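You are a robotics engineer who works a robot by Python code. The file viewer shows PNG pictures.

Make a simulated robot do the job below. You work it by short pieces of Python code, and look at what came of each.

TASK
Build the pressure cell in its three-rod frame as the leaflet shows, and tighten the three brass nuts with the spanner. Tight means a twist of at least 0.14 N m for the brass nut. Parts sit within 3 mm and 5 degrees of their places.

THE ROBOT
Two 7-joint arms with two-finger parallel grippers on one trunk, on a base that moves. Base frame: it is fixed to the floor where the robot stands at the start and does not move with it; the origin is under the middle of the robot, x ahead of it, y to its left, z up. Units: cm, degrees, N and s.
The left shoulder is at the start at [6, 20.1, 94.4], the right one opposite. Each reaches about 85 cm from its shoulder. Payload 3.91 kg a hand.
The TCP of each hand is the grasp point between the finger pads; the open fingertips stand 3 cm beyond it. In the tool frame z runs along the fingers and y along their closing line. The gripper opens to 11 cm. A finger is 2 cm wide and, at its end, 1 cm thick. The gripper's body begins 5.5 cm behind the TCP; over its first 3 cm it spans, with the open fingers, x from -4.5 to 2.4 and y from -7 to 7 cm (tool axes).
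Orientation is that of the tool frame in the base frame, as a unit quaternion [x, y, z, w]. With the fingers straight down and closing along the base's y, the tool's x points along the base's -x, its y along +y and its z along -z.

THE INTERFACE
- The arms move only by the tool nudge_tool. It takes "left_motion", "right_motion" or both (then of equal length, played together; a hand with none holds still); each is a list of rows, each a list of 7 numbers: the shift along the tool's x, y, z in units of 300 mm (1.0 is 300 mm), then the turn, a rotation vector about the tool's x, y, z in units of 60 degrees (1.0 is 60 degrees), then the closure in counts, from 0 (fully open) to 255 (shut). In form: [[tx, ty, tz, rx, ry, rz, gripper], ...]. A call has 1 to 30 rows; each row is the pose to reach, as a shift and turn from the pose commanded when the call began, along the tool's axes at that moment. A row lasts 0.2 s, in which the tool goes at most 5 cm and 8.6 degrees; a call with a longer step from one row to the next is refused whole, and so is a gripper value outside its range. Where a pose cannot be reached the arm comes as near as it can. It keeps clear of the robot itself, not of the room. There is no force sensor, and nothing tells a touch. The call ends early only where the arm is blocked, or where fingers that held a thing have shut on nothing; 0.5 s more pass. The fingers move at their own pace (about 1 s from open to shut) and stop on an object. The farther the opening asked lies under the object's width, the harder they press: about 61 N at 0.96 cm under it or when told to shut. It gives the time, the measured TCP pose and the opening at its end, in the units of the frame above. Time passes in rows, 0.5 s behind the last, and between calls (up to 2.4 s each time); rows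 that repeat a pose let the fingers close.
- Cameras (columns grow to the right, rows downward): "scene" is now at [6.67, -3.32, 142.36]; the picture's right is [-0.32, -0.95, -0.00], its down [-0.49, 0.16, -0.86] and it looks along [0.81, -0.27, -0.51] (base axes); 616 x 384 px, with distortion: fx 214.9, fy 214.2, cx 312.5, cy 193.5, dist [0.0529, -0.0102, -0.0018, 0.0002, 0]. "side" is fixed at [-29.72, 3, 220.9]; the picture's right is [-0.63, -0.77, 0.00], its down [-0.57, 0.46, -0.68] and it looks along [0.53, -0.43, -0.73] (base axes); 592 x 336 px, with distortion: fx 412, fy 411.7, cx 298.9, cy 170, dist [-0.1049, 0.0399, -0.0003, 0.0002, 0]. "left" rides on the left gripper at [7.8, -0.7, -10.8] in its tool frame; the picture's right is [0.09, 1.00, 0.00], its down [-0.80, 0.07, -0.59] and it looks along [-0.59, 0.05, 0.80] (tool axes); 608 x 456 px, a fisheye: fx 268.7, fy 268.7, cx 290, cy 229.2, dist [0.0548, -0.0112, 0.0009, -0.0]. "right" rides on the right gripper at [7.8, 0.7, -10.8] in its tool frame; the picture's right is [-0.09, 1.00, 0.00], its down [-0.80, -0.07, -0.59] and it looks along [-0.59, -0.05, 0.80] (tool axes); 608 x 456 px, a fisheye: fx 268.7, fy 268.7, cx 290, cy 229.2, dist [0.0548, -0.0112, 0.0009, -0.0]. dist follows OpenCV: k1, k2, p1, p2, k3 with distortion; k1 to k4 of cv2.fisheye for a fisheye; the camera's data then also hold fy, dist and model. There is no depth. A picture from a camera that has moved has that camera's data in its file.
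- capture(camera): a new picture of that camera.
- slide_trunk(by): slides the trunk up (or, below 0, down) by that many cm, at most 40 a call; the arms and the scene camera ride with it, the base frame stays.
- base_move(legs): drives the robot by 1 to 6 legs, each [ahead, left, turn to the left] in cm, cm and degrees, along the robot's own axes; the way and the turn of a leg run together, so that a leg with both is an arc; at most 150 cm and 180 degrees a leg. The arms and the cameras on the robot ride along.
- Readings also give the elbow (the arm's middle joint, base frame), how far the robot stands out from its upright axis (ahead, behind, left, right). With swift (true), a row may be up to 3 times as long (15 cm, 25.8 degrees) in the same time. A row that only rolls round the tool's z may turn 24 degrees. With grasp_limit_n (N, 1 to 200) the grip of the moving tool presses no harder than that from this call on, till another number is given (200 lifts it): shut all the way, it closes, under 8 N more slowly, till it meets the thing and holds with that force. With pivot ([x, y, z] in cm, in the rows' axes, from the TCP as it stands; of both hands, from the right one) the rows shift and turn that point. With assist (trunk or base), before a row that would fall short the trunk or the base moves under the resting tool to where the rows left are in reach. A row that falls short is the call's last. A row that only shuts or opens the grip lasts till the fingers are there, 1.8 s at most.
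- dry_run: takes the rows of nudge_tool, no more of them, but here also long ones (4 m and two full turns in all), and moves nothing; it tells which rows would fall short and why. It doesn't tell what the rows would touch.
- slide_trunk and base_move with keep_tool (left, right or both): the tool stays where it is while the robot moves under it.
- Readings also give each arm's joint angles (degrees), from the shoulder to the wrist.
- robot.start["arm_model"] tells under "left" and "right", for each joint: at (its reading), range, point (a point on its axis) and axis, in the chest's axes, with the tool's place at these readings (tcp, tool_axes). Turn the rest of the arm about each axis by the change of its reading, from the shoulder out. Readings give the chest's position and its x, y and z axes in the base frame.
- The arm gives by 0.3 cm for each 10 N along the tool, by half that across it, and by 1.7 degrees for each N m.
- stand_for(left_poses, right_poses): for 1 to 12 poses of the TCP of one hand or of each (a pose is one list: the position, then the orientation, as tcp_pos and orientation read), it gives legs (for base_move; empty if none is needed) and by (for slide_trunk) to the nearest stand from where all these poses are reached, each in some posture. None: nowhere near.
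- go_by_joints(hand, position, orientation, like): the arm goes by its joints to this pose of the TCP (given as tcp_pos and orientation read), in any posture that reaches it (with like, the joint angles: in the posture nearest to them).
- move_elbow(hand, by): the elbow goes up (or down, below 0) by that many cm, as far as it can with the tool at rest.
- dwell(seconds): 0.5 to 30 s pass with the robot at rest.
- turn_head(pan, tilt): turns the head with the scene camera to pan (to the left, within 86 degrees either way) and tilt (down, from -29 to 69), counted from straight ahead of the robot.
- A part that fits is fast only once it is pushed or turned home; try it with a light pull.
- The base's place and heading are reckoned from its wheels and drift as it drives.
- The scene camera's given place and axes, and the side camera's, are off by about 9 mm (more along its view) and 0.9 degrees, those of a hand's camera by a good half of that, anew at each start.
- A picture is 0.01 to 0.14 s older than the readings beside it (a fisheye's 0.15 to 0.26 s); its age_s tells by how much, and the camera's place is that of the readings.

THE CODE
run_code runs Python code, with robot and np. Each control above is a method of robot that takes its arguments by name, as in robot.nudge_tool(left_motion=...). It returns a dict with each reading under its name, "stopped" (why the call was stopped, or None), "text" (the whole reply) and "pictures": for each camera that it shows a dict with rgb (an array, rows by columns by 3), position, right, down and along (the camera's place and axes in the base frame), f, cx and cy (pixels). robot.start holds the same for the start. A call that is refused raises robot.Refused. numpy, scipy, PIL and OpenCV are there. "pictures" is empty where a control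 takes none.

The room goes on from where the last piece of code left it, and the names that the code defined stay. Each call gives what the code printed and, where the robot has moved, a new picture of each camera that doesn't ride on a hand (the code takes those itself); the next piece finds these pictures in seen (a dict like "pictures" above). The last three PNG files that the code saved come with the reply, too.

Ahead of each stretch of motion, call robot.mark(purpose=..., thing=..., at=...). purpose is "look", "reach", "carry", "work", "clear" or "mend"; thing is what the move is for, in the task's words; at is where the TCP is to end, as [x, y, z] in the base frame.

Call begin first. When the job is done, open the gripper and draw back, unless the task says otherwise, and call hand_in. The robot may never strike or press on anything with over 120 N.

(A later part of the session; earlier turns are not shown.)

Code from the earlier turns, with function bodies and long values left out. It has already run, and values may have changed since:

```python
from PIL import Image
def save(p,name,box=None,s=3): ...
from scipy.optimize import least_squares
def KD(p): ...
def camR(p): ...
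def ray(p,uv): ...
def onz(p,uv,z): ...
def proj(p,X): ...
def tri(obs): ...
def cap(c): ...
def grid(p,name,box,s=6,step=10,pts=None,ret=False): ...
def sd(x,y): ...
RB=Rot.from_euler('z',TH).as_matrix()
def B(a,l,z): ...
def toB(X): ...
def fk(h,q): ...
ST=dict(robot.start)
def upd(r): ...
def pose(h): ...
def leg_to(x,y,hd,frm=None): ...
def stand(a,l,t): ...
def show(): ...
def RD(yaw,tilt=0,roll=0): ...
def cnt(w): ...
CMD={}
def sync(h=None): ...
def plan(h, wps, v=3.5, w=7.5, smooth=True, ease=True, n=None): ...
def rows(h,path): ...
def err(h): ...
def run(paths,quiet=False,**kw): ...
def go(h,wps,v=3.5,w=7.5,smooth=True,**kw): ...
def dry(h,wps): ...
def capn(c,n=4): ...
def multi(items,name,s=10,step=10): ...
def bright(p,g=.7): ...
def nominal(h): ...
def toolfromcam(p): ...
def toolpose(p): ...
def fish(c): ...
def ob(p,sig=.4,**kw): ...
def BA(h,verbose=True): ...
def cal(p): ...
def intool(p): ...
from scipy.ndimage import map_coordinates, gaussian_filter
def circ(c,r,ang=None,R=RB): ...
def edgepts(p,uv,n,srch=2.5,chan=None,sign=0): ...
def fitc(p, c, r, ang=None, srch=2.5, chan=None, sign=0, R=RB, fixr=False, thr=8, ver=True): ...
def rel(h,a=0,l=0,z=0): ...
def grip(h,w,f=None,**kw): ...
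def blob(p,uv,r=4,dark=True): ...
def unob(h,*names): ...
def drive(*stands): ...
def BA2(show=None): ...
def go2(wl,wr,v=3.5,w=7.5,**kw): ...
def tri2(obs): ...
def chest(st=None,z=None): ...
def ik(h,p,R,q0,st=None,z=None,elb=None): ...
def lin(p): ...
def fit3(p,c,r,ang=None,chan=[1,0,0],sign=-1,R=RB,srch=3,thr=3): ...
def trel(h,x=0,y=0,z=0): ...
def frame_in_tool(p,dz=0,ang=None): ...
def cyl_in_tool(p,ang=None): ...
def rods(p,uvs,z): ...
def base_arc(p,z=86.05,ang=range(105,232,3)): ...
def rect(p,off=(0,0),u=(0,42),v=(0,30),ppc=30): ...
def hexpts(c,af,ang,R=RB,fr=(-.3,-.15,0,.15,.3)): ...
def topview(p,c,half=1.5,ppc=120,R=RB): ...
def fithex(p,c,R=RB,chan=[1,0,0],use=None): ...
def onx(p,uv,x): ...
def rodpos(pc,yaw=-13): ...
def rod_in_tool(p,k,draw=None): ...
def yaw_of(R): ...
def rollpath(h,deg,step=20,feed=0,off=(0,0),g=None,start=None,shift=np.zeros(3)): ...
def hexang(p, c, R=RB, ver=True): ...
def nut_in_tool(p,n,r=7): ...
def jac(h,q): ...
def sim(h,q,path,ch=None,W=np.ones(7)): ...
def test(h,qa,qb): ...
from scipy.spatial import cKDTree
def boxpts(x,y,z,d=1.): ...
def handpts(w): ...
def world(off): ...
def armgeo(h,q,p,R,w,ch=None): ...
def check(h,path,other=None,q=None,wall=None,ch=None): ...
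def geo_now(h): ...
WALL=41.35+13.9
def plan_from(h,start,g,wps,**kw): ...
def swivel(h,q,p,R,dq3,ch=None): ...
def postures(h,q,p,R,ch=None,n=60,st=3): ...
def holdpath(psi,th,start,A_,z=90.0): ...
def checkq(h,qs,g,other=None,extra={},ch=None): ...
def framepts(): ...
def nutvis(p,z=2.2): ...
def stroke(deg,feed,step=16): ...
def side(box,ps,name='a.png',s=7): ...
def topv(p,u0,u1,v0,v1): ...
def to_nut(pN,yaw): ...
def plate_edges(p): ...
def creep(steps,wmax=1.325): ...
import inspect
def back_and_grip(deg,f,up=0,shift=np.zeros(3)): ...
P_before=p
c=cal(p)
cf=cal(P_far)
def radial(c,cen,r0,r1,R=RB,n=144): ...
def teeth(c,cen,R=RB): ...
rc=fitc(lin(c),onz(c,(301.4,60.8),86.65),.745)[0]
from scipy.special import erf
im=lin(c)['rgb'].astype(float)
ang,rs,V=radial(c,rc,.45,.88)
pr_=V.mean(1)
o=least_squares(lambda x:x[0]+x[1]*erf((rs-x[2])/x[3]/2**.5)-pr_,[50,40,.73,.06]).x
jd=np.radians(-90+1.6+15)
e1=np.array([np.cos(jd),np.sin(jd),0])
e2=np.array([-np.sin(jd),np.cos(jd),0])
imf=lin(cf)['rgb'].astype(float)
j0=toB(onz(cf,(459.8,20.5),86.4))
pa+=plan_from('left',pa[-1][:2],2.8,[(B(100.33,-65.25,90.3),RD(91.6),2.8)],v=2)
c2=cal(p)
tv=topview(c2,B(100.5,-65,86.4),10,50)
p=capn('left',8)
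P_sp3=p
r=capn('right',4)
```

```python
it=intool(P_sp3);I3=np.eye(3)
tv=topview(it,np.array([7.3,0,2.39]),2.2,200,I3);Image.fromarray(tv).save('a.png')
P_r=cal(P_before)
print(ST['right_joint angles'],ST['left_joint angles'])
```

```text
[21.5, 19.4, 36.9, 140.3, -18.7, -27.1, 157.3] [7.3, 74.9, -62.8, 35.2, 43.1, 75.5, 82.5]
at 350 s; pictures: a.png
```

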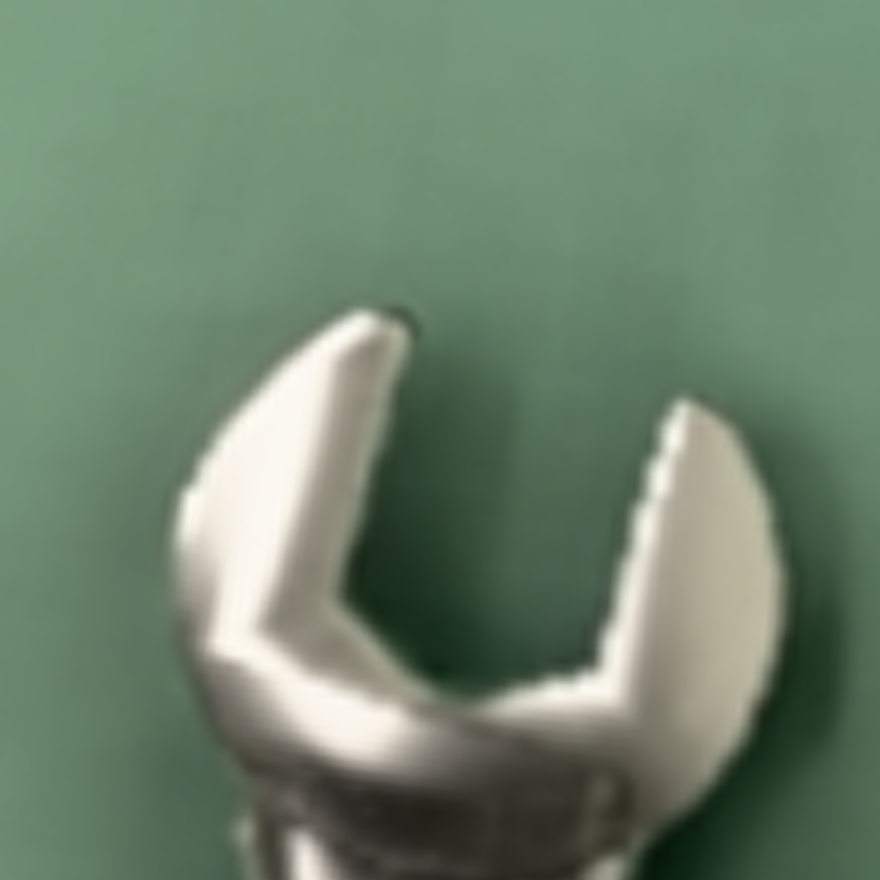

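```python
JC=np.array([7.1,-.2,2.39])
SPN=np.vstack([boxpts((-7.2,5.6),(-.68,.68),(2.14,2.64),.4)]+[np.array([[-8.1+1.03*np.cos(a),1.03*np.sin(a),z] for a in np.arange(0,6.3,.4)]) for z in(1.95,2.85)])
N0={'A':np.array([83.22,38.62]),'B':np.array([84.76,45.01]),'C':np.array([89.51,40.48])};FC=np.array([85.85,41.3])
def sp_pose(n,yaw,z=95.15,back=0):
    R=RD(yaw);jd=R@np.array([np.cos(np.radians(15)),-np.sin(np.radians(15)),0]);return B(n[0],n[1],z)-R@JC-jd*back,R
HL=handpts(1.3);HR=handpts(.8)
for psi,zr in((54,90.35),(54,89.6),(62,89.6),(70,89.6)):
    Rr=RD(psi-180,-80);pr_=B(*N0['A'],zr-.35)-2*Rr[:,2];T=cKDTree(toB(pr_+np.vstack(list(HR.values()))@Rr.T));print('psi',psi,zr,toB(pr_))
    for k,ys in(('A',range(100,216,10)),('B',range(140,236,10)),('C',range(240,331,10))):
        out=[]
        for y in ys:
            t,R=sp_pose(N0[k],y);v=toB(t+np.vstack([SPN]+list(HL.values()))@R.T);low=v[v[:,2]<95.7]
            dn=min(np.linalg.norm(low[:,:2]-N0[j],axis=1).min()-.75 for j in N0 if j!=k)
            out.append('%d:%.1f/%.1f/%.1f'%(y,WALL-v[:,1].max(),T.query(v)[0].min(),dn))
        print(' ',k,*out)
```

```text
psi 54 90.35 [82.06 37.03 90.35]
  A 100:0.7/3.9/0.4 110:1.4/3.9/1.5 120:2.5/3.8/2.6 130:4.1/3.8/3.7 140:5.1/3.7/4.7 150:6.2/3.3/5.1 160:7.7/2.4/5.3 170:9.4/1.5/5.6 180:11.3/1.0/5.9 190:12.2/0.8/6.2 200:13.3/0.6/6.4 210:13.0/0.4/6.6
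  B 140:-1.3/6.4/5.9 150:-0.1/6.2/5.6 160:1.3/6.0/5.3 170:3.0/5.7/5.0 180:4.9/5.5/4.8 190:5.8/4.8/4.4 200:6.9/2.9/3.6 210:6.6/2.1/2.6 220:6.4/0.6/1.5 230:6.3/0.5/0.3
  C 240:10.8/0.6/2.6 250:11.0/1.8/3.7 260:11.2/2.5/4.6 270:11.6/4.3/5.1 280:11.1/5.9/5.3 290:10.8/6.1/5.6 300:10.6/6.3/5.9 310:10.6/6.5/6.1 320:10.6/6.7/6.4 330:10.8/6.9/6.6
psi 54 89.6 [82.06 37.03 89.6 ]
  A 100:0.7/4.7/0.4 110:1.4/4.6/1.5 120:2.5/4.5/2.6 130:4.1/4.5/3.7 140:5.1/4.4/4.7 150:6.2/3.6/5.1 160:7.7/2.8/5.3 170:9.4/2.1/5.6 180:11.3/1.8/5.9 190:12.2/1.5/6.2 200:13.3/0.8/6.4 210:13.0/0.6/6.6
  B 140:-1.3/6.9/5.9 150:-0.1/6.7/5.6 160:1.3/6.5/5.3 170:3.0/6.3/5.0 180:4.9/6.1/4.8 190:5.8/5.0/4.4 200:6.9/3.3/3.6 210:6.6/2.5/2.6 220:6.4/1.3/1.5 230:6.3/0.5/0.3
  C 240:10.8/1.1/2.6 250:11.0/2.3/3.7 260:11.2/2.9/4.6 270:11.6/4.5/5.1 280:11.1/6.1/5.3 290:10.8/6.6/5.6 300:10.6/6.8/5.9 310:10.6/7.0/6.1 320:10.6/7.2/6.4 330:10.8/7.4/6.6
psi 62 89.6 [82.3  36.88 89.6 ]
  A 100:0.7/4.7/0.4 110:1.4/4.6/1.5 120:2.5/4.6/2.6 130:4.1/4.5/3.7 140:5.1/4.5/4.7 150:6.2/4.4/5.1 160:7.7/3.4/5.3 170:9.4/2.7/5.6 180:11.3/2.0/5.9 190:12.2/1.7/6.2 200:13.3/1.4/6.4 210:13.0/0.7/6.6
  B 140:-1.3/7.0/5.9 150:-0.1/6.8/5.6 160:1.3/6.6/5.3 170:3.0/6.4/5.0 180:4.9/6.2/4.8 190:5.8/5.9/4.4 200:6.9/4.2/3.6 210:6.6/3.0/2.6 220:6.4/1.7/1.5 230:6.3/1.3/0.3
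  C 240:10.8/0.9/2.6 250:11.0/1.3/3.7 260:11.2/2.1/4.6 270:11.6/3.5/5.1 280:11.1/5.0/5.3 290:10.8/6.4/5.6 300:10.6/6.8/5.9 310:10.6/7.0/6.1 320:10.6/7.2/6.4 330:10.8/7.4/6.6
psi 70 89.6 [82.55 36.77 89.6 ]
  A 100:0.7/4.7/0.4 110:1.4/4.7/1.5 120:2.5/4.6/2.6 130:4.1/4.6/3.7 140:5.1/4.5/4.7 150:6.2/4.5/5.1 160:7.7/4.2/5.3 170:9.4/3.2/5.6 180:11.3/2.6/5.9 190:12.2/2.0/6.2 200:13.3/1.7/6.4 210:13.0/1.4/6.6
  B 140:-1.3/7.1/5.9 150:-0.1/6.9/5.6 160:1.3/6.7/5.3 170:3.0/6.5/5.0 180:4.9/6.2/4.8 190:5.8/5.9/4.4 200:6.9/5.2/3.6 210:6.6/3.6/2.6 220:6.4/2.4/1.5 230:6.3/1.6/0.3
  C 240:10.8/0.4/2.6 250:11.0/1.1/3.7 260:11.2/1.9/4.6 270:11.6/2.5/5.1 280:11.1/3.9/5.3 290:10.8/5.3/5.6 300:10.6/6.5/5.9 310:10.6/7.1/6.1 320:10.6/7.3/6.4 330:10.8/7.4/6.6
at 350 s; pictures: none, as the robot has not moved
```

```python
t0=CMD['left'][0]
wl=[(t0+[0,0,4],None,None),(B(95,-69,104),RD(100),None),(B(81.5,-79.5,120),RD(118),None)]
pl=plan('left',wl);ql,Gl=check('left',pl,other=geo_now('right'));qr=np.array(ST['right_joint angles'])
for st in [(23.3,-66,-3.5),(24.5,-45,-3),(25.5,-20,-2),(26.5,0,-1),(27.3,16.5,0)]:
    ch=chest(st);print(st,checkq('right',[qr],2.6,ch=ch),checkq('left',[ql],2.6,ch=ch))
def start_at(h,q,ch):
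    t,Q,_=fk(h,q);return ch[0]+ch[1]@t,ch[1]@Q
psi=60;Rr=RD(psi-180,-80);ph=B(*N0['A'],89.55)-2*Rr[:,2]
pr=plan_from('right',start_at('right',qr,ch),2.6,[(ph-13*Rr[:,2]+[0,0,7.5],RD(psi-180,-74),None),(ph-6*Rr[:,2],Rr,None),(ph,Rr,None)])
q_,Gr=check('right',pr,q=qr,ch=ch)
q=ql;s_=start_at('left',ql,ch)
for k,y in(('A',145),('A',110),('A',185),('B',200),('B',155),('C',45),('C',-45),('C',-100)):
    t,R=sp_pose(N0[k],y);pa=plan_from('left',s_,1.3,[(t,R,None)]);print(k,y);q,_=check('left',pa,q=q,ch=ch,other=Gr);s_=(t,R)
```

```text
{'bench': (3.0, 'fing', 0)}
  q end [-44.5   49.6  -84.76  62.23  32.5   96.23 120.88] min [-45.  50. -85.  35.  32.  77.  83.] max [  7.  73. -63.  63.  43.  96. 121.] elbow [ 50.53 -77.95 137.11]
{}
{'leaf1': (6.2, 'fing', 0)}
(23.3, -66, -3.5) [[ 64.01 -73.04 107.22]] [[ 77.24 -45.82 120.  ]]
{}
{'leaf1': (5.7, 'fing', 0)}
(24.5, -45, -3) [[ 65.27 -51.68 107.22]] [[ 78.26 -24.35 120.  ]]
{'leaf1': (7.0, 'fing', 0)}
{'leaf1': (6.1, 'fing', 0)}
(25.5, -20, -2) [[ 66.38 -25.97 107.22]] [[ 78.89   1.58 120.  ]]
{'leaf1': (6.1, 'fing', 0)}
{}
(26.5, 0, -1) [[ 67.48  -5.25 107.22]] [[ 79.51  22.51 120.  ]]
{}
{}
(27.3, 16.5, 0) [[ 68.36  11.96 107.22]] [[ 79.91  39.94 120.  ]]
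{'leaf1': (3.1, 'fore', 9), 'bench': (1.6, 'body', 11)}
  q end [  2.75  87.31  34.68  84.24 -45.69 -30.   148.94] min [  3.  24.  33.  84. -46. -34. 146.] max [ 19.  87.  35. 138. -18. -29. 154.] elbow [ 66.97  -5.63 111.31]
A 145
{'o_fing': (5.0, 'fing', 7), 'o_body': (5.9, 'fing', 7), 'o_cam': (4.7, 'body', 7), 'wall': (5.6, 'body', 7)}
  q end [-39.15  59.5  -74.17  92.25  42.88  61.81 106.35] min [-46.  50. -85.  66.  33.  62. 106.] max [-39.  60. -74.  92.  43.  93. 120.] elbow [ 55.82  25.35 132.77]
A 110
{'o_fing': (5.0, 'fing', 0), 'o_body': (6.3, 'fing', 0), 'o_cam': (5.1, 'body', 0), 'wall': (3.9, 'body', 5)}
  q end [-29.94  56.65 -65.91  82.95  35.13  62.1   76.18] min [-38.  57. -73.  83.  35.  62.  76.] max [-30.  59. -66.  91.  42.  62. 103.] elbow [ 57.7   29.87 132.63]
A 185
{'o_fing': (3.2, 'fing', 11), 'o_body': (1.6, 'fing', 11), 'o_cam': (1.5, 'body', 11), 'wall': (4.1, 'body', 0)}
  q end [-47.69  66.8  -80.94  95.8   51.73  65.96 145.62] min [-48.  57. -81.  84.  36.  62.  80.] max [-31.  67. -67.  96.  52.  66. 146.] elbow [ 54.14  19.72 130.74]
B 200
{'o_fing': (3.4, 'fing', 0), 'o_body': (2.3, 'fing', 0), 'o_cam': (1.9, 'body', 0), 'wall': (6.9, 'body', 3)}
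  q end [-40.08  68.04 -83.16  90.19  53.51  69.12 155.92] min [-46.  67. -83.  90.  52.  67. 148.] max [-40.  68. -81.  95.  54.  69. 156.] elbow [ 57.22  22.11 129.15]
B 155
{'o_fing': (4.7, 'fing', 0), 'o_body': (6.4, 'fing', 0), 'o_cam': (4.6, 'body', 0), 'wall': (0.5, 'body', 7)}
  q end [-31.6   59.88 -75.79  87.5   44.15  64.36 110.65] min [-39.  60. -83.  88.  44.  64. 111.] max [-32.  67. -76.  90.  53.  69. 152.] elbow [ 58.13  28.16 131.53]
C 45
{'o_fing': (6.3, 'fing', 4), 'wall': (0.5, 'body', 0)}
  q end [ -7.06  69.95 -50.41  33.33  27.14  81.64  28.82] min [-31.  60. -75.  33.  27.  65.  29.] max [ -7.  70. -50.  86.  43.  82. 107.] elbow [ 64.74  37.04 122.57]
C -45
{'wall': (3.0, 'body', 0)}
  q end [-13.89  70.06 -38.13  35.44  15.66  79.36 -48.9 ] min [-14.  70. -50.  34.  16.  79. -49.] max [ -7.  70. -38.  36.  27.  81.  25.] elbow [ 64.08  33.51 123.79]
C -100
{'o_fing': (4.4, 'fing', 8), 'o_body': (3.9, 'fing', 8), 'o_cam': (2.0, 'body', 8)}
  q end [-20.01  57.43 -29.58  61.56   4.95  65.89 -99.27] min [-20.  57. -38.  38.   5.  66. -99.] max [-15.  69. -30.  62.  15.  78. -53.] elbow [ 60.    33.81 130.77]
at 350 s; pictures: none, as the robot has not moved
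```

```python
robot.mark(purpose='carry',thing='spanner',at=[float(x) for x in B(78,41,100)])
wl=[(t0+[0,0,4],None,None),(B(96,-70,104),RD(100),None),(B(83.3,-84.5,120),RD(116),None)]
go('left',wl,v=4.2);print(ST['stands out'])
p=capn('left',4);r=capn('right',4);s=capn('side',2)
multi([(p,(240,40,350,290)),(P_sp3,(240,40,350,290))],'a.png',4,20);Image.fromarray(r['rgb']).resize((1216,912),Image.BICUBIC).save('b.png')
```

```text
left at [ 83.3  -84.58 119.92] err [-0.   -0.08 -0.08] [0.   0.   0.09] w 1.29 elb [ 52.64 -79.71 134.86] q [-39.7, 54.3, -81.5, 51.0, 36.8, 100.3, 124.9]
[65.8, 28.7, 29.8, 42.3]
at 353 s; pictures: scene, side, a.png, b.png
```

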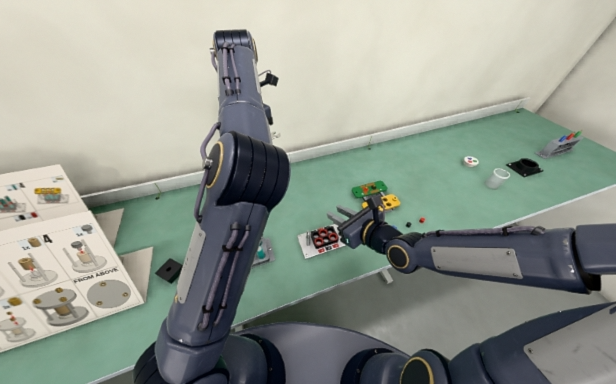

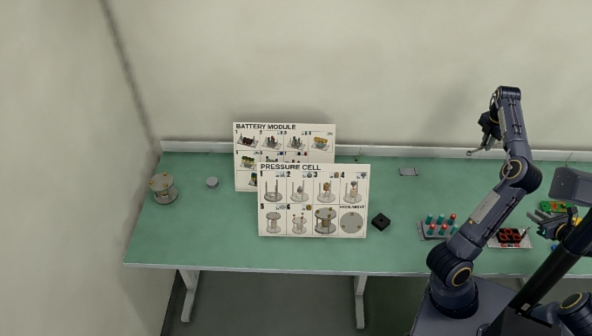

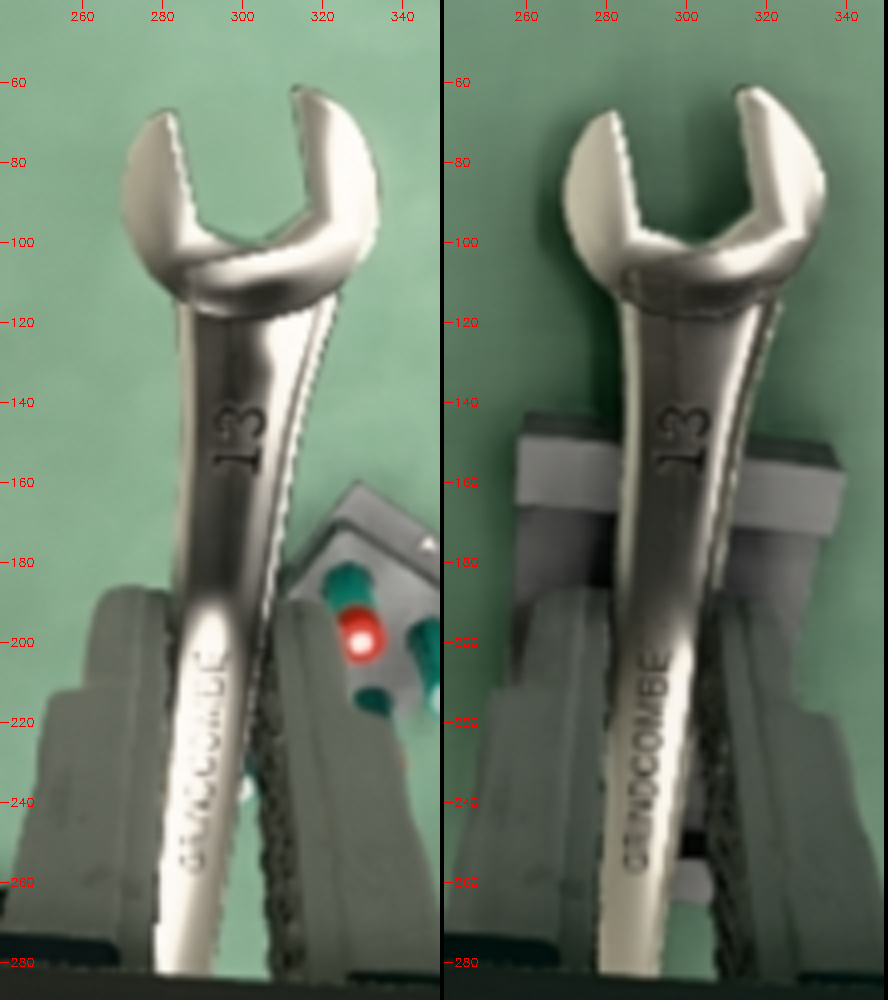

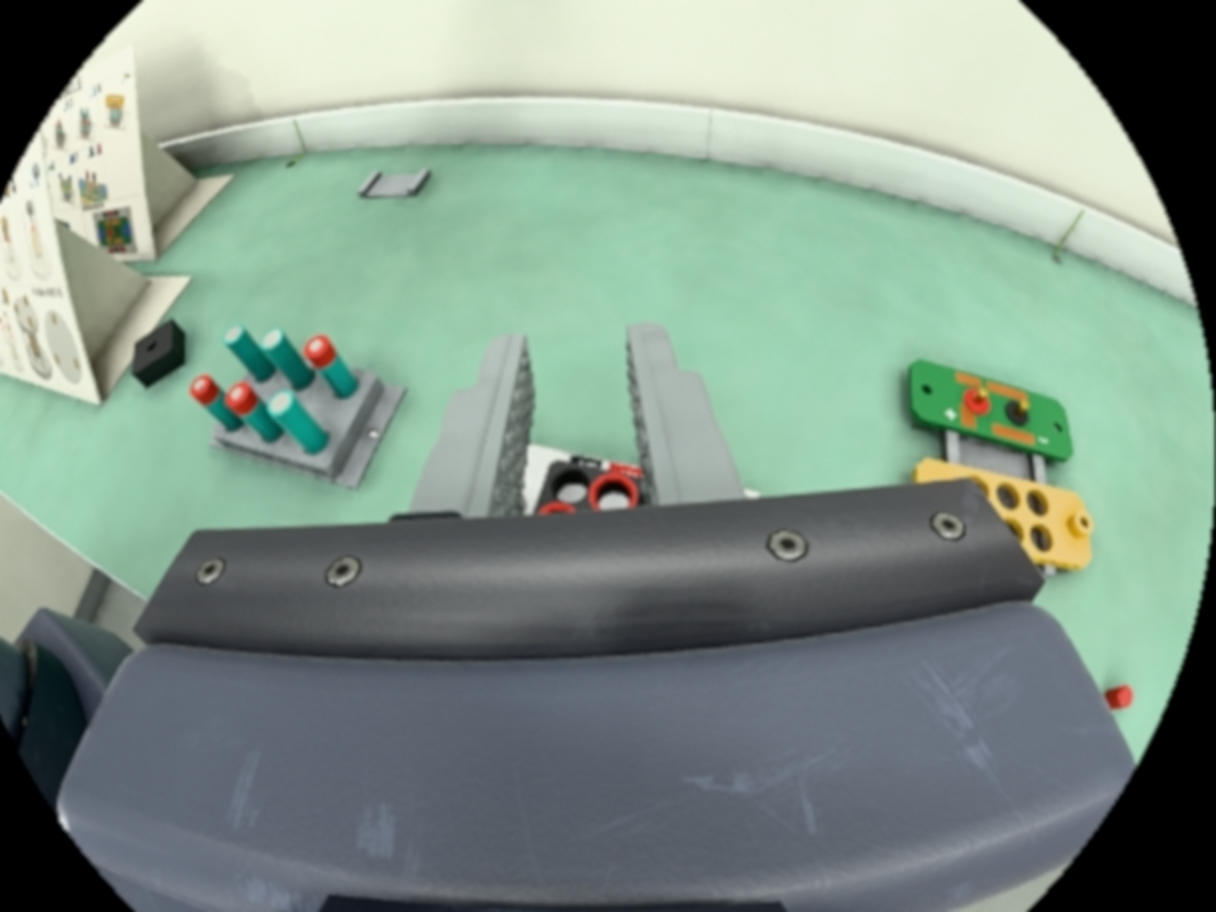

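```python
RACK_R=r;RACK_BASE=list(ST['robot x, y, heading'])
drive((23.3,-66,-2),(25.3,3,-1),(27,20.3,2))
p=capn('left',4);r=capn('right',4);sc=capn('scene',2)
Image.fromarray(np.hstack([p['rgb'],r['rgb']])).resize((1824,684),Image.BICUBIC).save('a.png')
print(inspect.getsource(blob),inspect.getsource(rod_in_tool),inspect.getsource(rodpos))
```

```text
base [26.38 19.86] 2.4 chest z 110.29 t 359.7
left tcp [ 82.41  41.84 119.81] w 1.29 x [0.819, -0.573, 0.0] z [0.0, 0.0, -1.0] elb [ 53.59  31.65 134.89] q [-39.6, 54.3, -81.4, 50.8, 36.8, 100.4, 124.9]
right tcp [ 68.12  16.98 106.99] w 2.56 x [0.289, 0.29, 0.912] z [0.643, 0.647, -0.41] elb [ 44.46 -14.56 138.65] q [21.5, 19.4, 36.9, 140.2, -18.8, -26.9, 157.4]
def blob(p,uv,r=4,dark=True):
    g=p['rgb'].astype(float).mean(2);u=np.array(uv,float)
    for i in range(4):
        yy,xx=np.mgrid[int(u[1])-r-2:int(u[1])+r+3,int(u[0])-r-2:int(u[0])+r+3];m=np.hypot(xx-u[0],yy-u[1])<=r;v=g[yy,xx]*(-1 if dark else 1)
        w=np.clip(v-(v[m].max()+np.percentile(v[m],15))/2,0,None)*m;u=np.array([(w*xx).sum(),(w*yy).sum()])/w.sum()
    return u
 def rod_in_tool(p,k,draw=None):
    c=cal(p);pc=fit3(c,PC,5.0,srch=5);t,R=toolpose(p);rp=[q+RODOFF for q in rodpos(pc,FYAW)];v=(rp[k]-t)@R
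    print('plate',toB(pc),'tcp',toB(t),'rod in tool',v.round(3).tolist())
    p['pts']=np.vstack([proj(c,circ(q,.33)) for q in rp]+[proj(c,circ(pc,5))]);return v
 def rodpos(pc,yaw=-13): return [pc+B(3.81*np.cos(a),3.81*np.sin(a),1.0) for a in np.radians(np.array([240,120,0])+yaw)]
at 360 s; pictures: scene, side, a.png
```

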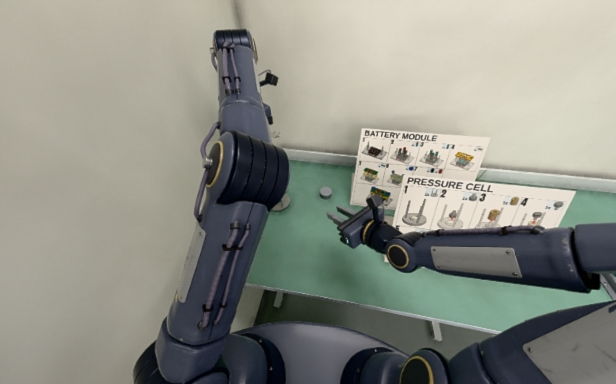

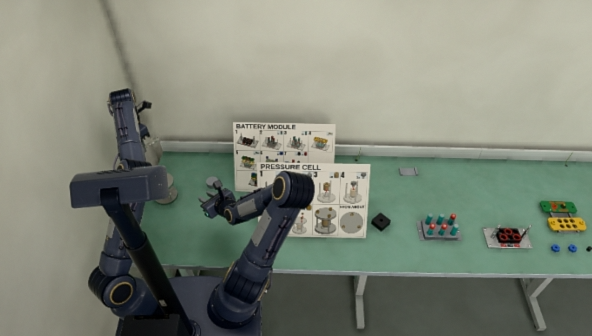

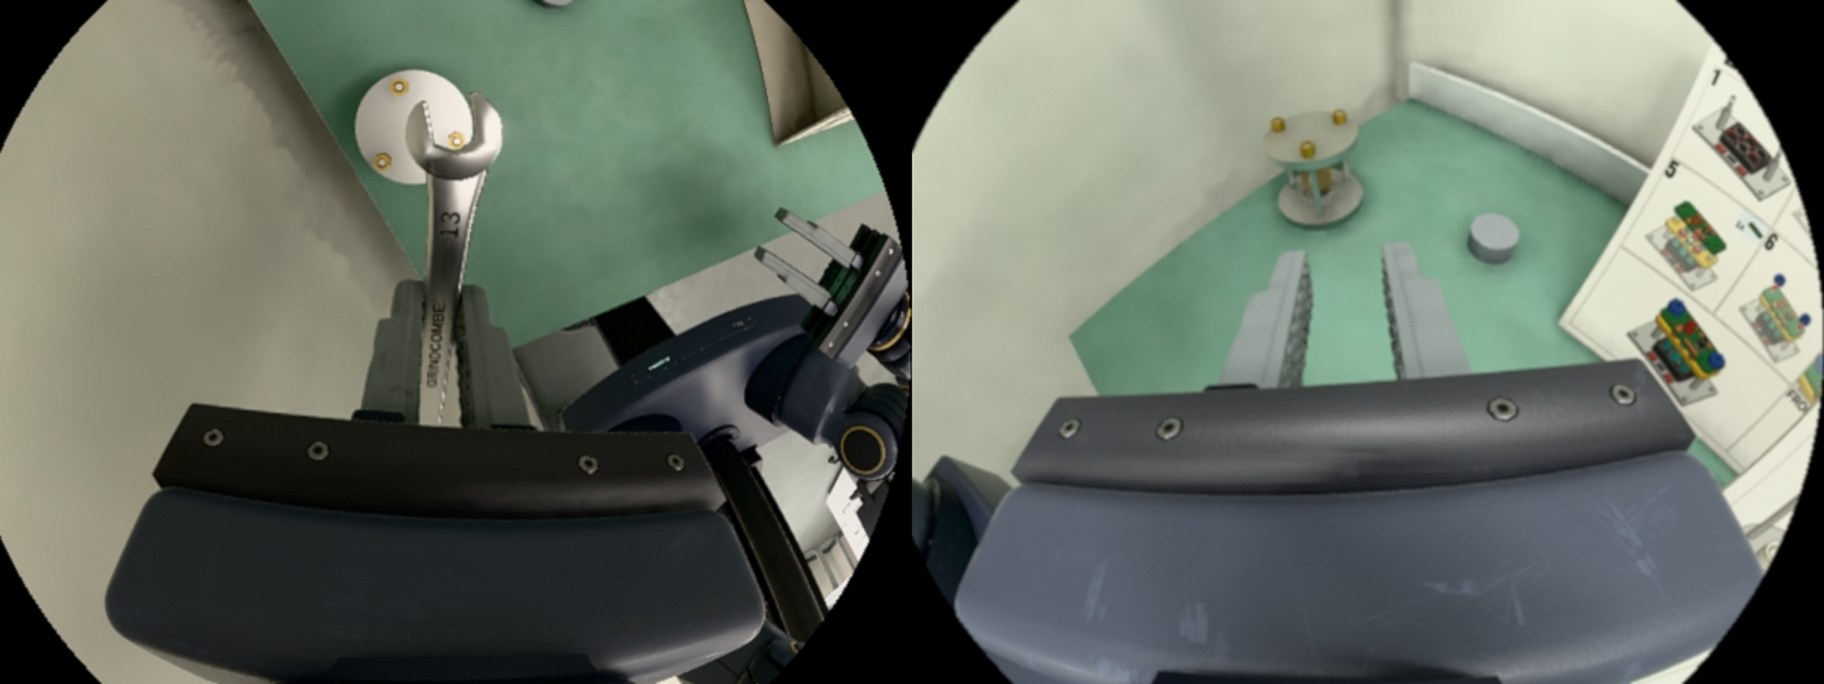

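```python
c=cal(p);cr=cal(r)
def rodend(p,uv,r=4):
    q=dict(p);q['rgb']=np.repeat(p['rgb'][...,2:3],3,2);return blob(q,uv,r,dark=False)
N={}
for k,u in(('A',(304,93.3)),('B',(254.3,107.3)),('C',(266.3,57.7))):
    u=rodend(p,u,3);N[k]=toB(onz(c,u,95.55));print(k,u,N[k],N[k][:2]-N0[k])
print('wall',[toB(onz(c,np.array(u)/1.5,84.85)) for u in[(250,3),(330,140),(405,275)]])
print('leaf corner',toB(onz(c,np.array((778,145))/1.5,111.4)))
cb=cal(P_before)
for k,u in(('A',(314,130)),('B',(359,111)),('C',(351.5,156))): print(k,toB(onz(cb,u,95.3)))
print('wall before',[toB(onz(cb,u,84.85)) for u in[(318,2),(378,85),(430,200)]])
pts=np.array([B(*N[k]) for k in N]+[B(*N['A'][:2],z) for z in(86,88,90,92)])
multi([(p,(230,35,345,130)),(r,(225,60,310,160),proj(cr,pts))],'a.png',8,10)
```

```text
A [304.26  93.83] [84.49 38.72 95.55] [1.27 0.1 ]
B [254.26 107.94] [86.1  45.09 95.55] [1.34 0.08]
C [265.63  57.54] [90.8  40.53 95.55] [1.29 0.05]
wall [array([108.36,  49.37,  84.85]), array([90.24, 50.73, 84.85]), array([71.59, 52.44, 84.85])]
leaf corner [ 79.7   21.75 111.4 ]
A [83.37 38.44 95.3 ]
B [84.92 44.75 95.3 ]
C [89.64 40.32 95.3 ]
wall before [array([69.95, 50.98, 84.85]), array([86.43, 50.74, 84.85]), array([113.11,  48.37,  84.85])]
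at 360 s; pictures: a.png
```

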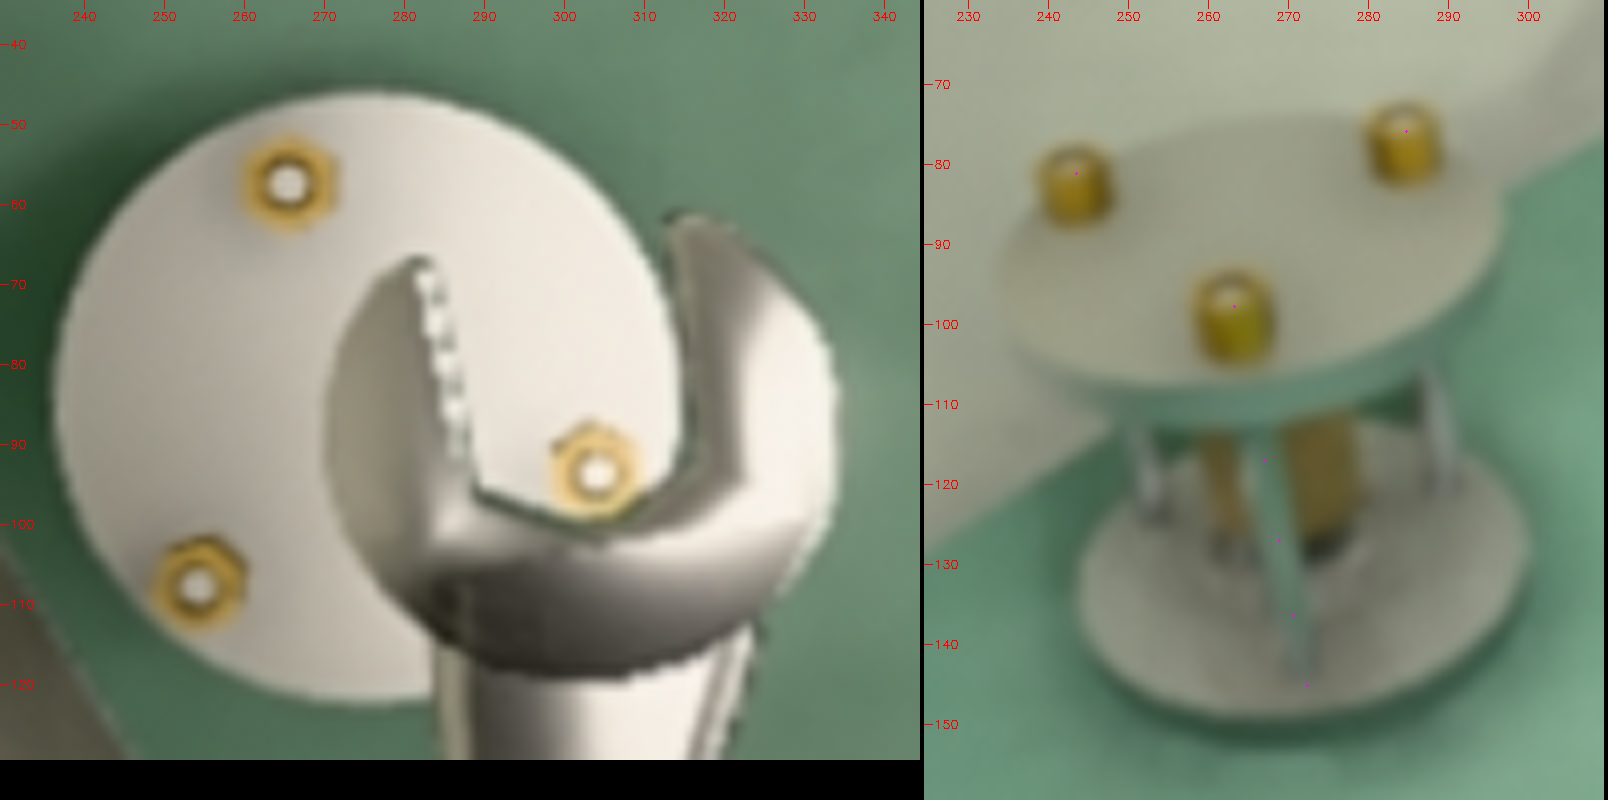

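```python
WORLD=world([1.1,-1.3]);WALL=55.3
psi=56;RH=RD(psi-180,-80);ph=B(84.5,38.70,89.7)-2*RH[:,2];sl=-3.7*B(np.cos(np.radians(psi)),np.sin(np.radians(psi)),0)
wr=[(ph-13*RH[:,2]+[0,0,6],RD(psi-180,-75),None),(ph-6.5*RH[:,2],RH,None)]
pr=plan('right',wr+[(ph,RH,None)]);q_,Gr=check('right',pr)
q_,Gr2=check('right',plan_from('right',(ph,RH),.8,[(ph+sl,RH,None)]),q=q_)
N1={k:N[k][:2]+toB(sl)[:2] for k in N};print(N1)
q=ST['left_joint angles'];s_=CMD['left']
for k,y,z,bk in(('A',145,100,2.5),('A',145,95.15,2.5),('A',145,95.15,0),('A',108,95.15,0),('B',174,95.15,0),('B',134,95.15,0),('C',-45,95.15,0),('C',-45,95.15,1.5),('C',-95,95.15,0)):
    t,R=sp_pose(N1[k],y,z,bk);pa=plan_from('left',s_,1.3,[(t,R,None)]);print(k,y,toB(t));q,_=check('left',pa,q=q,other=Gr2);s_=(t,R)
```

```text
{'leaf1': (5.4, 'fore', 8), 'bench': (1.7, 'body', 10)}
  q end [  6.86  83.15  31.8   87.5  -42.94 -33.78 149.1 ] min [  7.  26.  31.  87. -43. -38. 146.] max [ 20.  83.  35. 137. -19. -30. 154.] elbow [ 66.66  -3.69 112.77]
{'leaf1': (5.2, 'fore', 1), 'bench': (1.7, 'body', 0)}
  q end [ 10.84  80.28  30.69  94.89 -43.73 -37.01 147.73] min [  9.  80.  31.  91. -44. -37. 148.] max [ 11.  82.  31.  95. -43. -35. 148.] elbow [ 66.18  -6.4  113.57]
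{'A': array([82.42, 35.65]), 'B': array([84.03, 42.02]), 'C': array([88.73, 37.46])}
A 145 [ 74.14  40.41 102.39]
{'wall': (6.5, 'body', 0)}
  q end [-53.13  59.23 -79.12  93.73  41.56  68.06 113.25] min [-53.  55. -82.  56.  37.  68. 113.] max [-42.  59. -79.  94.  42.  97. 124.] elbow [ 49.53  25.18 134.54]
A 145 [74.14 40.41 97.54]
{'o_fing': (7.2, 'fing', 1), 'o_body': (5.7, 'fing', 1), 'o_cam': (5.6, 'body', 1), 'wall': (7.8, 'body', 0)}
  q end [-49.91  62.6  -74.61  96.41  45.53  61.71 110.69] min [-52.  61. -77.  95.  44.  62. 111.] max [-50.  63. -75.  96.  46.  65. 112.] elbow [ 51.45  24.92 132.81]
A 145 [76.49 39.56 97.54]
{'o_fing': (5.2, 'fing', 0), 'o_body': (5.4, 'fing', 0), 'o_cam': (4.2, 'body', 0)}
  q end [-47.92  64.66 -73.59  90.79  45.79  64.02 113.42] min [-48.  65. -74.  91.  46.  64. 113.] max [-48.  65. -74.  91.  46.  64. 113.] elbow [ 52.6   24.86 131.7 ]
A 108 [80.03 42.34 97.54]
{'o_fing': (5.2, 'fing', 0), 'o_body': (5.8, 'fing', 0), 'o_cam': (4.6, 'body', 0), 'wall': (7.0, 'body', 6)}
  q end [-38.44  61.38 -65.73  81.64  37.65  63.69  80.77] min [-47.  61. -73.  82.  38.  64.  81.] max [-38.  64. -66.  90.  45.  64. 110.] elbow [ 55.17  29.54 131.86]
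B 174 [76.95 42.57 97.54]
{'o_fing': (5.8, 'fing', 0), 'o_cam': (6.9, 'cam', 0), 'wall': (5.7, 'body', 4)}
  q end [-45.08  67.67 -78.83  89.53  50.67  67.47 136.13] min [-45.  62. -79.  82.  39.  64.  84.] max [-39.  68. -67.  90.  51.  67. 136.] elbow [ 54.2   24.87 129.99]
B 134 [78.95 46.99 97.54]
{'o_fing': (6.7, 'fing', 0), 'wall': (1.3, 'body', 6)}
  q end [-35.88  62.07 -71.51  83.38  42.21  65.03  97.94] min [-44.  62. -78.  83.  42.  65.  98.] max [-36.  67. -72.  89.  50.  67. 132.] elbow [ 56.09  30.34 131.2 ]
C -45 [93.89 32.58 97.54]
{'o_fing': (5.2, 'fing', 14), 'o_cam': (6.0, 'cam', 13), 'wall': (1.7, 'body', 0)}
  q end [-18.04  76.32 -33.5   25.72  12.63  83.94 -40.86] min [-36.  61. -71.  26.  13.  65. -41.] max [-18.  76. -34.  83.  41.  84.  95.] elbow [ 62.95  34.82 121.32]
C -45 [95.19 31.83 97.54]
{}
  q end [-14.42  82.82 -33.14  10.37  13.01  91.6  -38.64] min [-14.  83. -33.  10.  13.  92. -39.] max [-14.  83. -33.  10.  13.  92. -39.] elbow [ 64.18  35.28 117.16]
C -95 [88.31 30.37 97.54]
{'o_fing': (5.1, 'fing', 7), 'o_body': (4.6, 'fing', 7), 'o_cam': (3.2, 'body', 7)}
  q end [-25.51  64.24 -27.43  52.86   5.18  70.16 -87.5 ] min [-26.  64. -33.  18.   5.  70. -87.] max [-17.  80. -27.  53.  13.  88. -44.] elbow [ 59.21  34.2  128.62]
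at 360 s; pictures: none, as the robot has not moved
```

```python
drive((29,20.4,-1.2))
p=capn('left',4);r=capn('right',4);c=cal(p);cr=cal(r)
pts=np.array([B(*N[k]) for k in N]+[B(*N['A'][:2],z) for z in(86,88,90,92)])
for k in N:
    u=rodend(p,proj(c,B(*N[k])),3);print(k,u,toB(onz(c,u,95.55))-N[k])
multi([(p,(200,35,345,150),proj(c,pts[:3])),(r,(205,50,300,160),proj(cr,pts))],'a.png',7,10)
```

```text
base [29.3  20.56] -1.5 chest z 110.29 t 361.0
left tcp [ 86.4   38.69 119.82] w 1.29 x [0.779, -0.627, -0.003] z [-0.002, 0.002, -1.0] elb [ 56.78  30.27 134.68] q [-39.6, 54.3, -81.4, 50.7, 36.8, 100.4, 124.9]
right tcp [ 70.56  14.68 107.04] w 2.56 x [0.308, 0.271, 0.912] z [0.682, 0.605, -0.411] elb [ 45.14 -15.22 138.71] q [21.5, 19.4, 36.9, 140.2, -18.8, -26.9, 157.4]
A [306.06 130.59] [-0.55 -0.84  0.  ]
B [252.94 145.58] [ 0.06 -0.15  0.  ]
C [259.75  98.01] [ 0.05 -0.13  0.  ]
at 361 s; pictures: scene, side, a.png
```

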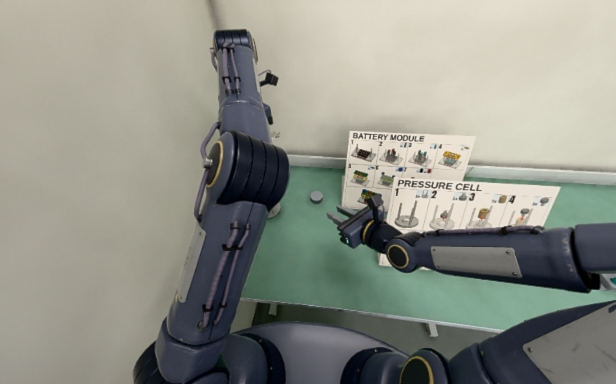

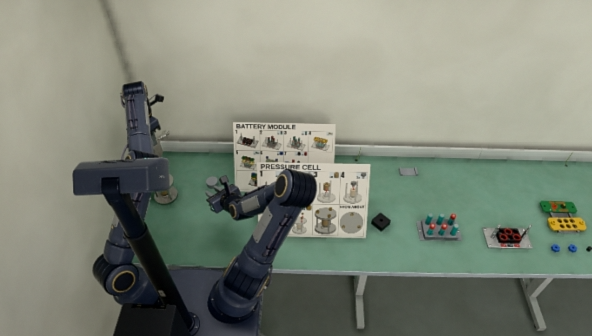

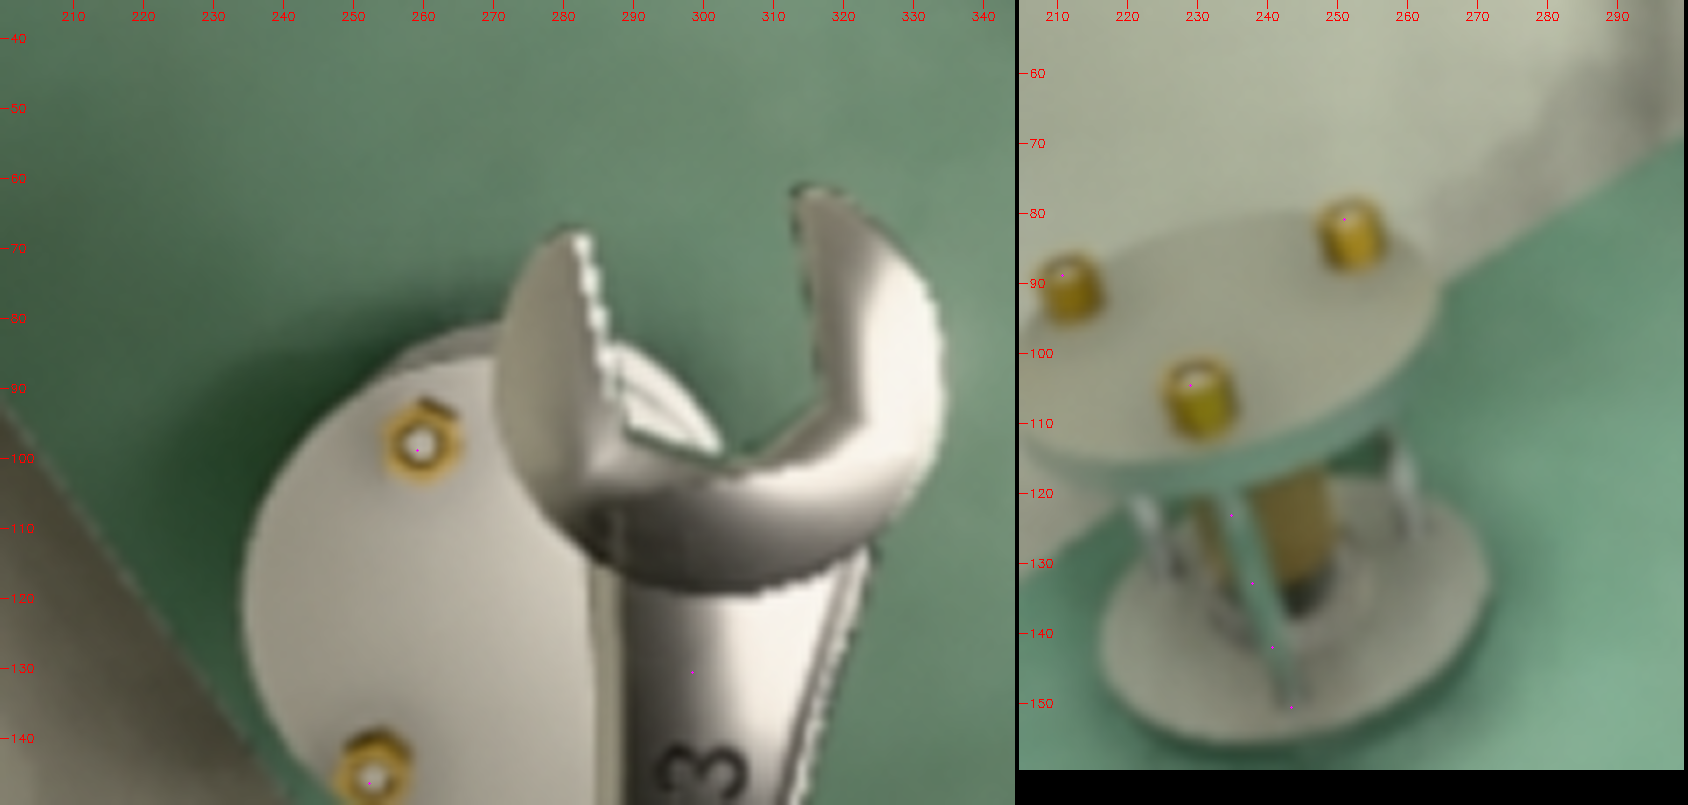

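```python
for k in N: N[k]=N[k]+[.05,-.14,0]
ph=B(*N['A'][:2],89.7)-2*RH[:,2]+[0,0,0];N1={k:N[k][:2]+toB(sl)[:2] for k in N}
wr=[(ph-13*RH[:,2]+[0,0,6],RD(psi-180,-75),None),(ph-7*RH[:,2],RH,None),(ph-2.5*RH[:,2],RH,None)]
t,R=sp_pose(N1['A'],145,100,1.8);wl=[(t,R,None)]
q_,Gr=check('right',plan('right',wr));ql,Gl=check('left',plan('left',wl),other=Gr);check('right',plan('right',wr+[(ph,RH,None)]),other=Gl)
robot.mark(purpose='reach',thing='frame',at=[float(x) for x in ph])
go2(wl,wr)
p=capn('left',4);r=capn('right',4);c=cal(p);cr=cal(r)
t,R=toolpose(r)
pts=np.array([B(*N[k]) for k in N]+[B(*N['A'][:2],z) for z in(86,88,90,92)]+[t+R@[0,0,z] for z in(2,3,4.5)])
multi([(p,(170,0,400,200),proj(c,pts[:3])),(r,(180,0,420,260),proj(cr,pts))],'a.png',4,20)
```

```text
{'leaf1': (4.8, 'fore', 9), 'bench': (2.2, 'body', 9)}
  q end [  6.15  81.22  30.59  96.34 -41.1  -38.11 145.75] min [  6.  26.  30.  96. -42. -41. 144.] max [ 20.  81.  35. 138. -20. -29. 154.] elbow [ 67.79  -5.65 113.97]
{'o_body': (7.0, 'fing', 7), 'o_cam': (7.1, 'fing', 6), 'wall': (7.9, 'upper', 7)}
  q end [-56.13  56.17 -82.44 101.78  40.61  65.13 112.42] min [-56.  55. -84.  57.  36.  65. 112.] max [-42.  56. -82. 102.  41.  97. 124.] elbow [ 51.    24.79 136.  ]
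{'leaf1': (4.8, 'fore', 8), 'o_fing': (5.9, 'cam', 10), 'o_body': (7.2, 'cam', 10), 'bench': (1.7, 'body', 10)}
  q end [  3.64  83.68  31.19  91.1  -40.91 -36.14 146.67] min [  4.  25.  30.  91. -42. -41. 144.] max [ 20.  84.  35. 138. -20. -29. 154.] elbow [ 68.15  -3.81 113.12]
left at [ 74.88  40.23 102.3 ] err [ 0.03  0.2  -0.09] [-0.46  0.09  0.01] w 1.29 elb [ 50.81  24.85 136.  ] q [-56.1, 55.3, -82.8, 102.1, 40.2, 65.1, 111.9]
right at [82.09 34.85 90.38] err [ 0.03 -0.05 -0.1 ] [ 0.2  -0.17  0.21] w 2.56 elb [ 67.89  -5.68 114.34] q [5.4, 80.7, 30.0, 96.8, -40.6, -39.0, 145.9]
at 364 s; pictures: scene, side, a.png
```

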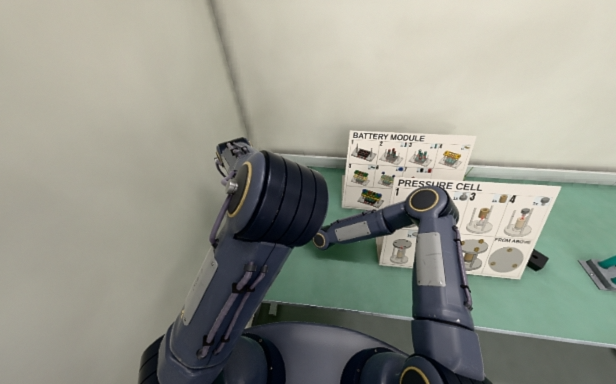

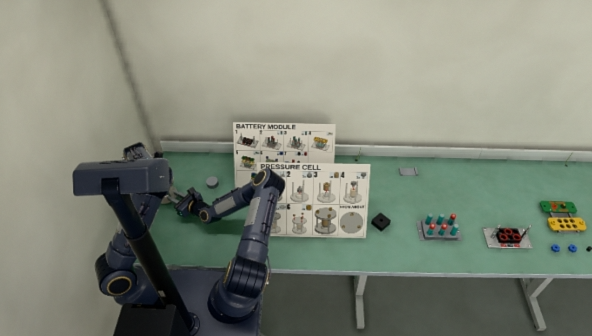

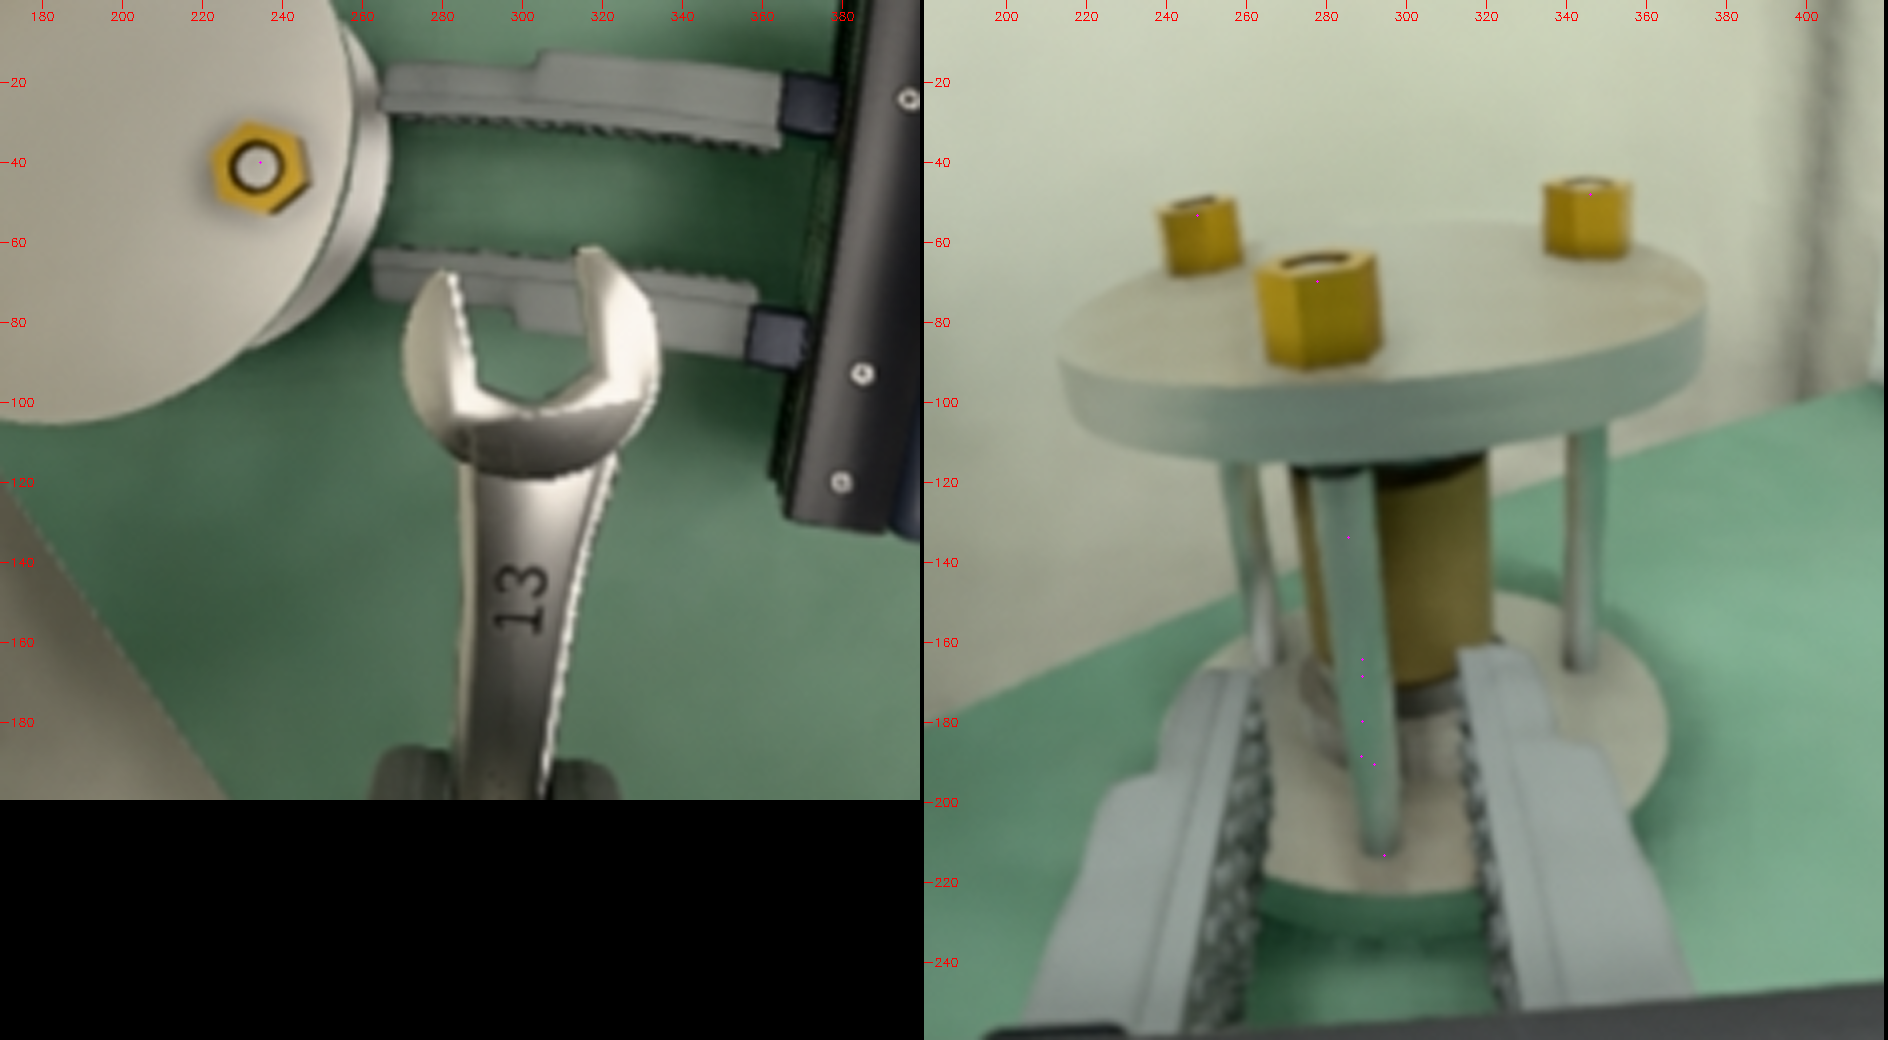

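```python
go('right',[(ph,RH,None)],v=1.5)
grip('right',0,60)
r0=capn('right',2)
robot.mark(purpose='work',thing='frame',at=[float(x) for x in ph+sl])
go('right',[(ph+sl,RH,None)],v=1.0)
p=capn('left',6);r=capn('right',4);c=cal(p);cr=cal(r)
pts=np.array([B(*N1[k],95.55) for k in N])
multi([(p,(170,0,400,200),proj(c,pts[:3])),(r0,(190,20,400,240)),(r,(190,0,400,240),proj(cr,pts))],'a.png',3,20)
```

```text
right at [83.48 36.95 90.16] err [0.04 0.01 0.11] [ 0.2  -0.17  0.21] w 2.56 elb [ 68.19  -3.76 113.22] q [3.0, 83.2, 31.0, 91.5, -40.2, -36.7, 146.5]
right at [83.45 37.1  89.93] err [ 0.01  0.16 -0.12] [ 0.13 -0.    0.12] w 0.72 elb [ 68.08  -3.77 113.21] q [3.1, 83.3, 31.0, 91.5, -40.3, -36.7, 146.5]
right at [81.53 34.14 89.79] err [ 0.16  0.26 -0.26] [ 0.09 -0.05  0.37] w 0.72 elb [ 67.68  -6.32 113.66] q [7.2, 81.0, 30.4, 98.2, -41.5, -39.2, 144.9]
at 367 s; pictures: scene, side, a.png
```

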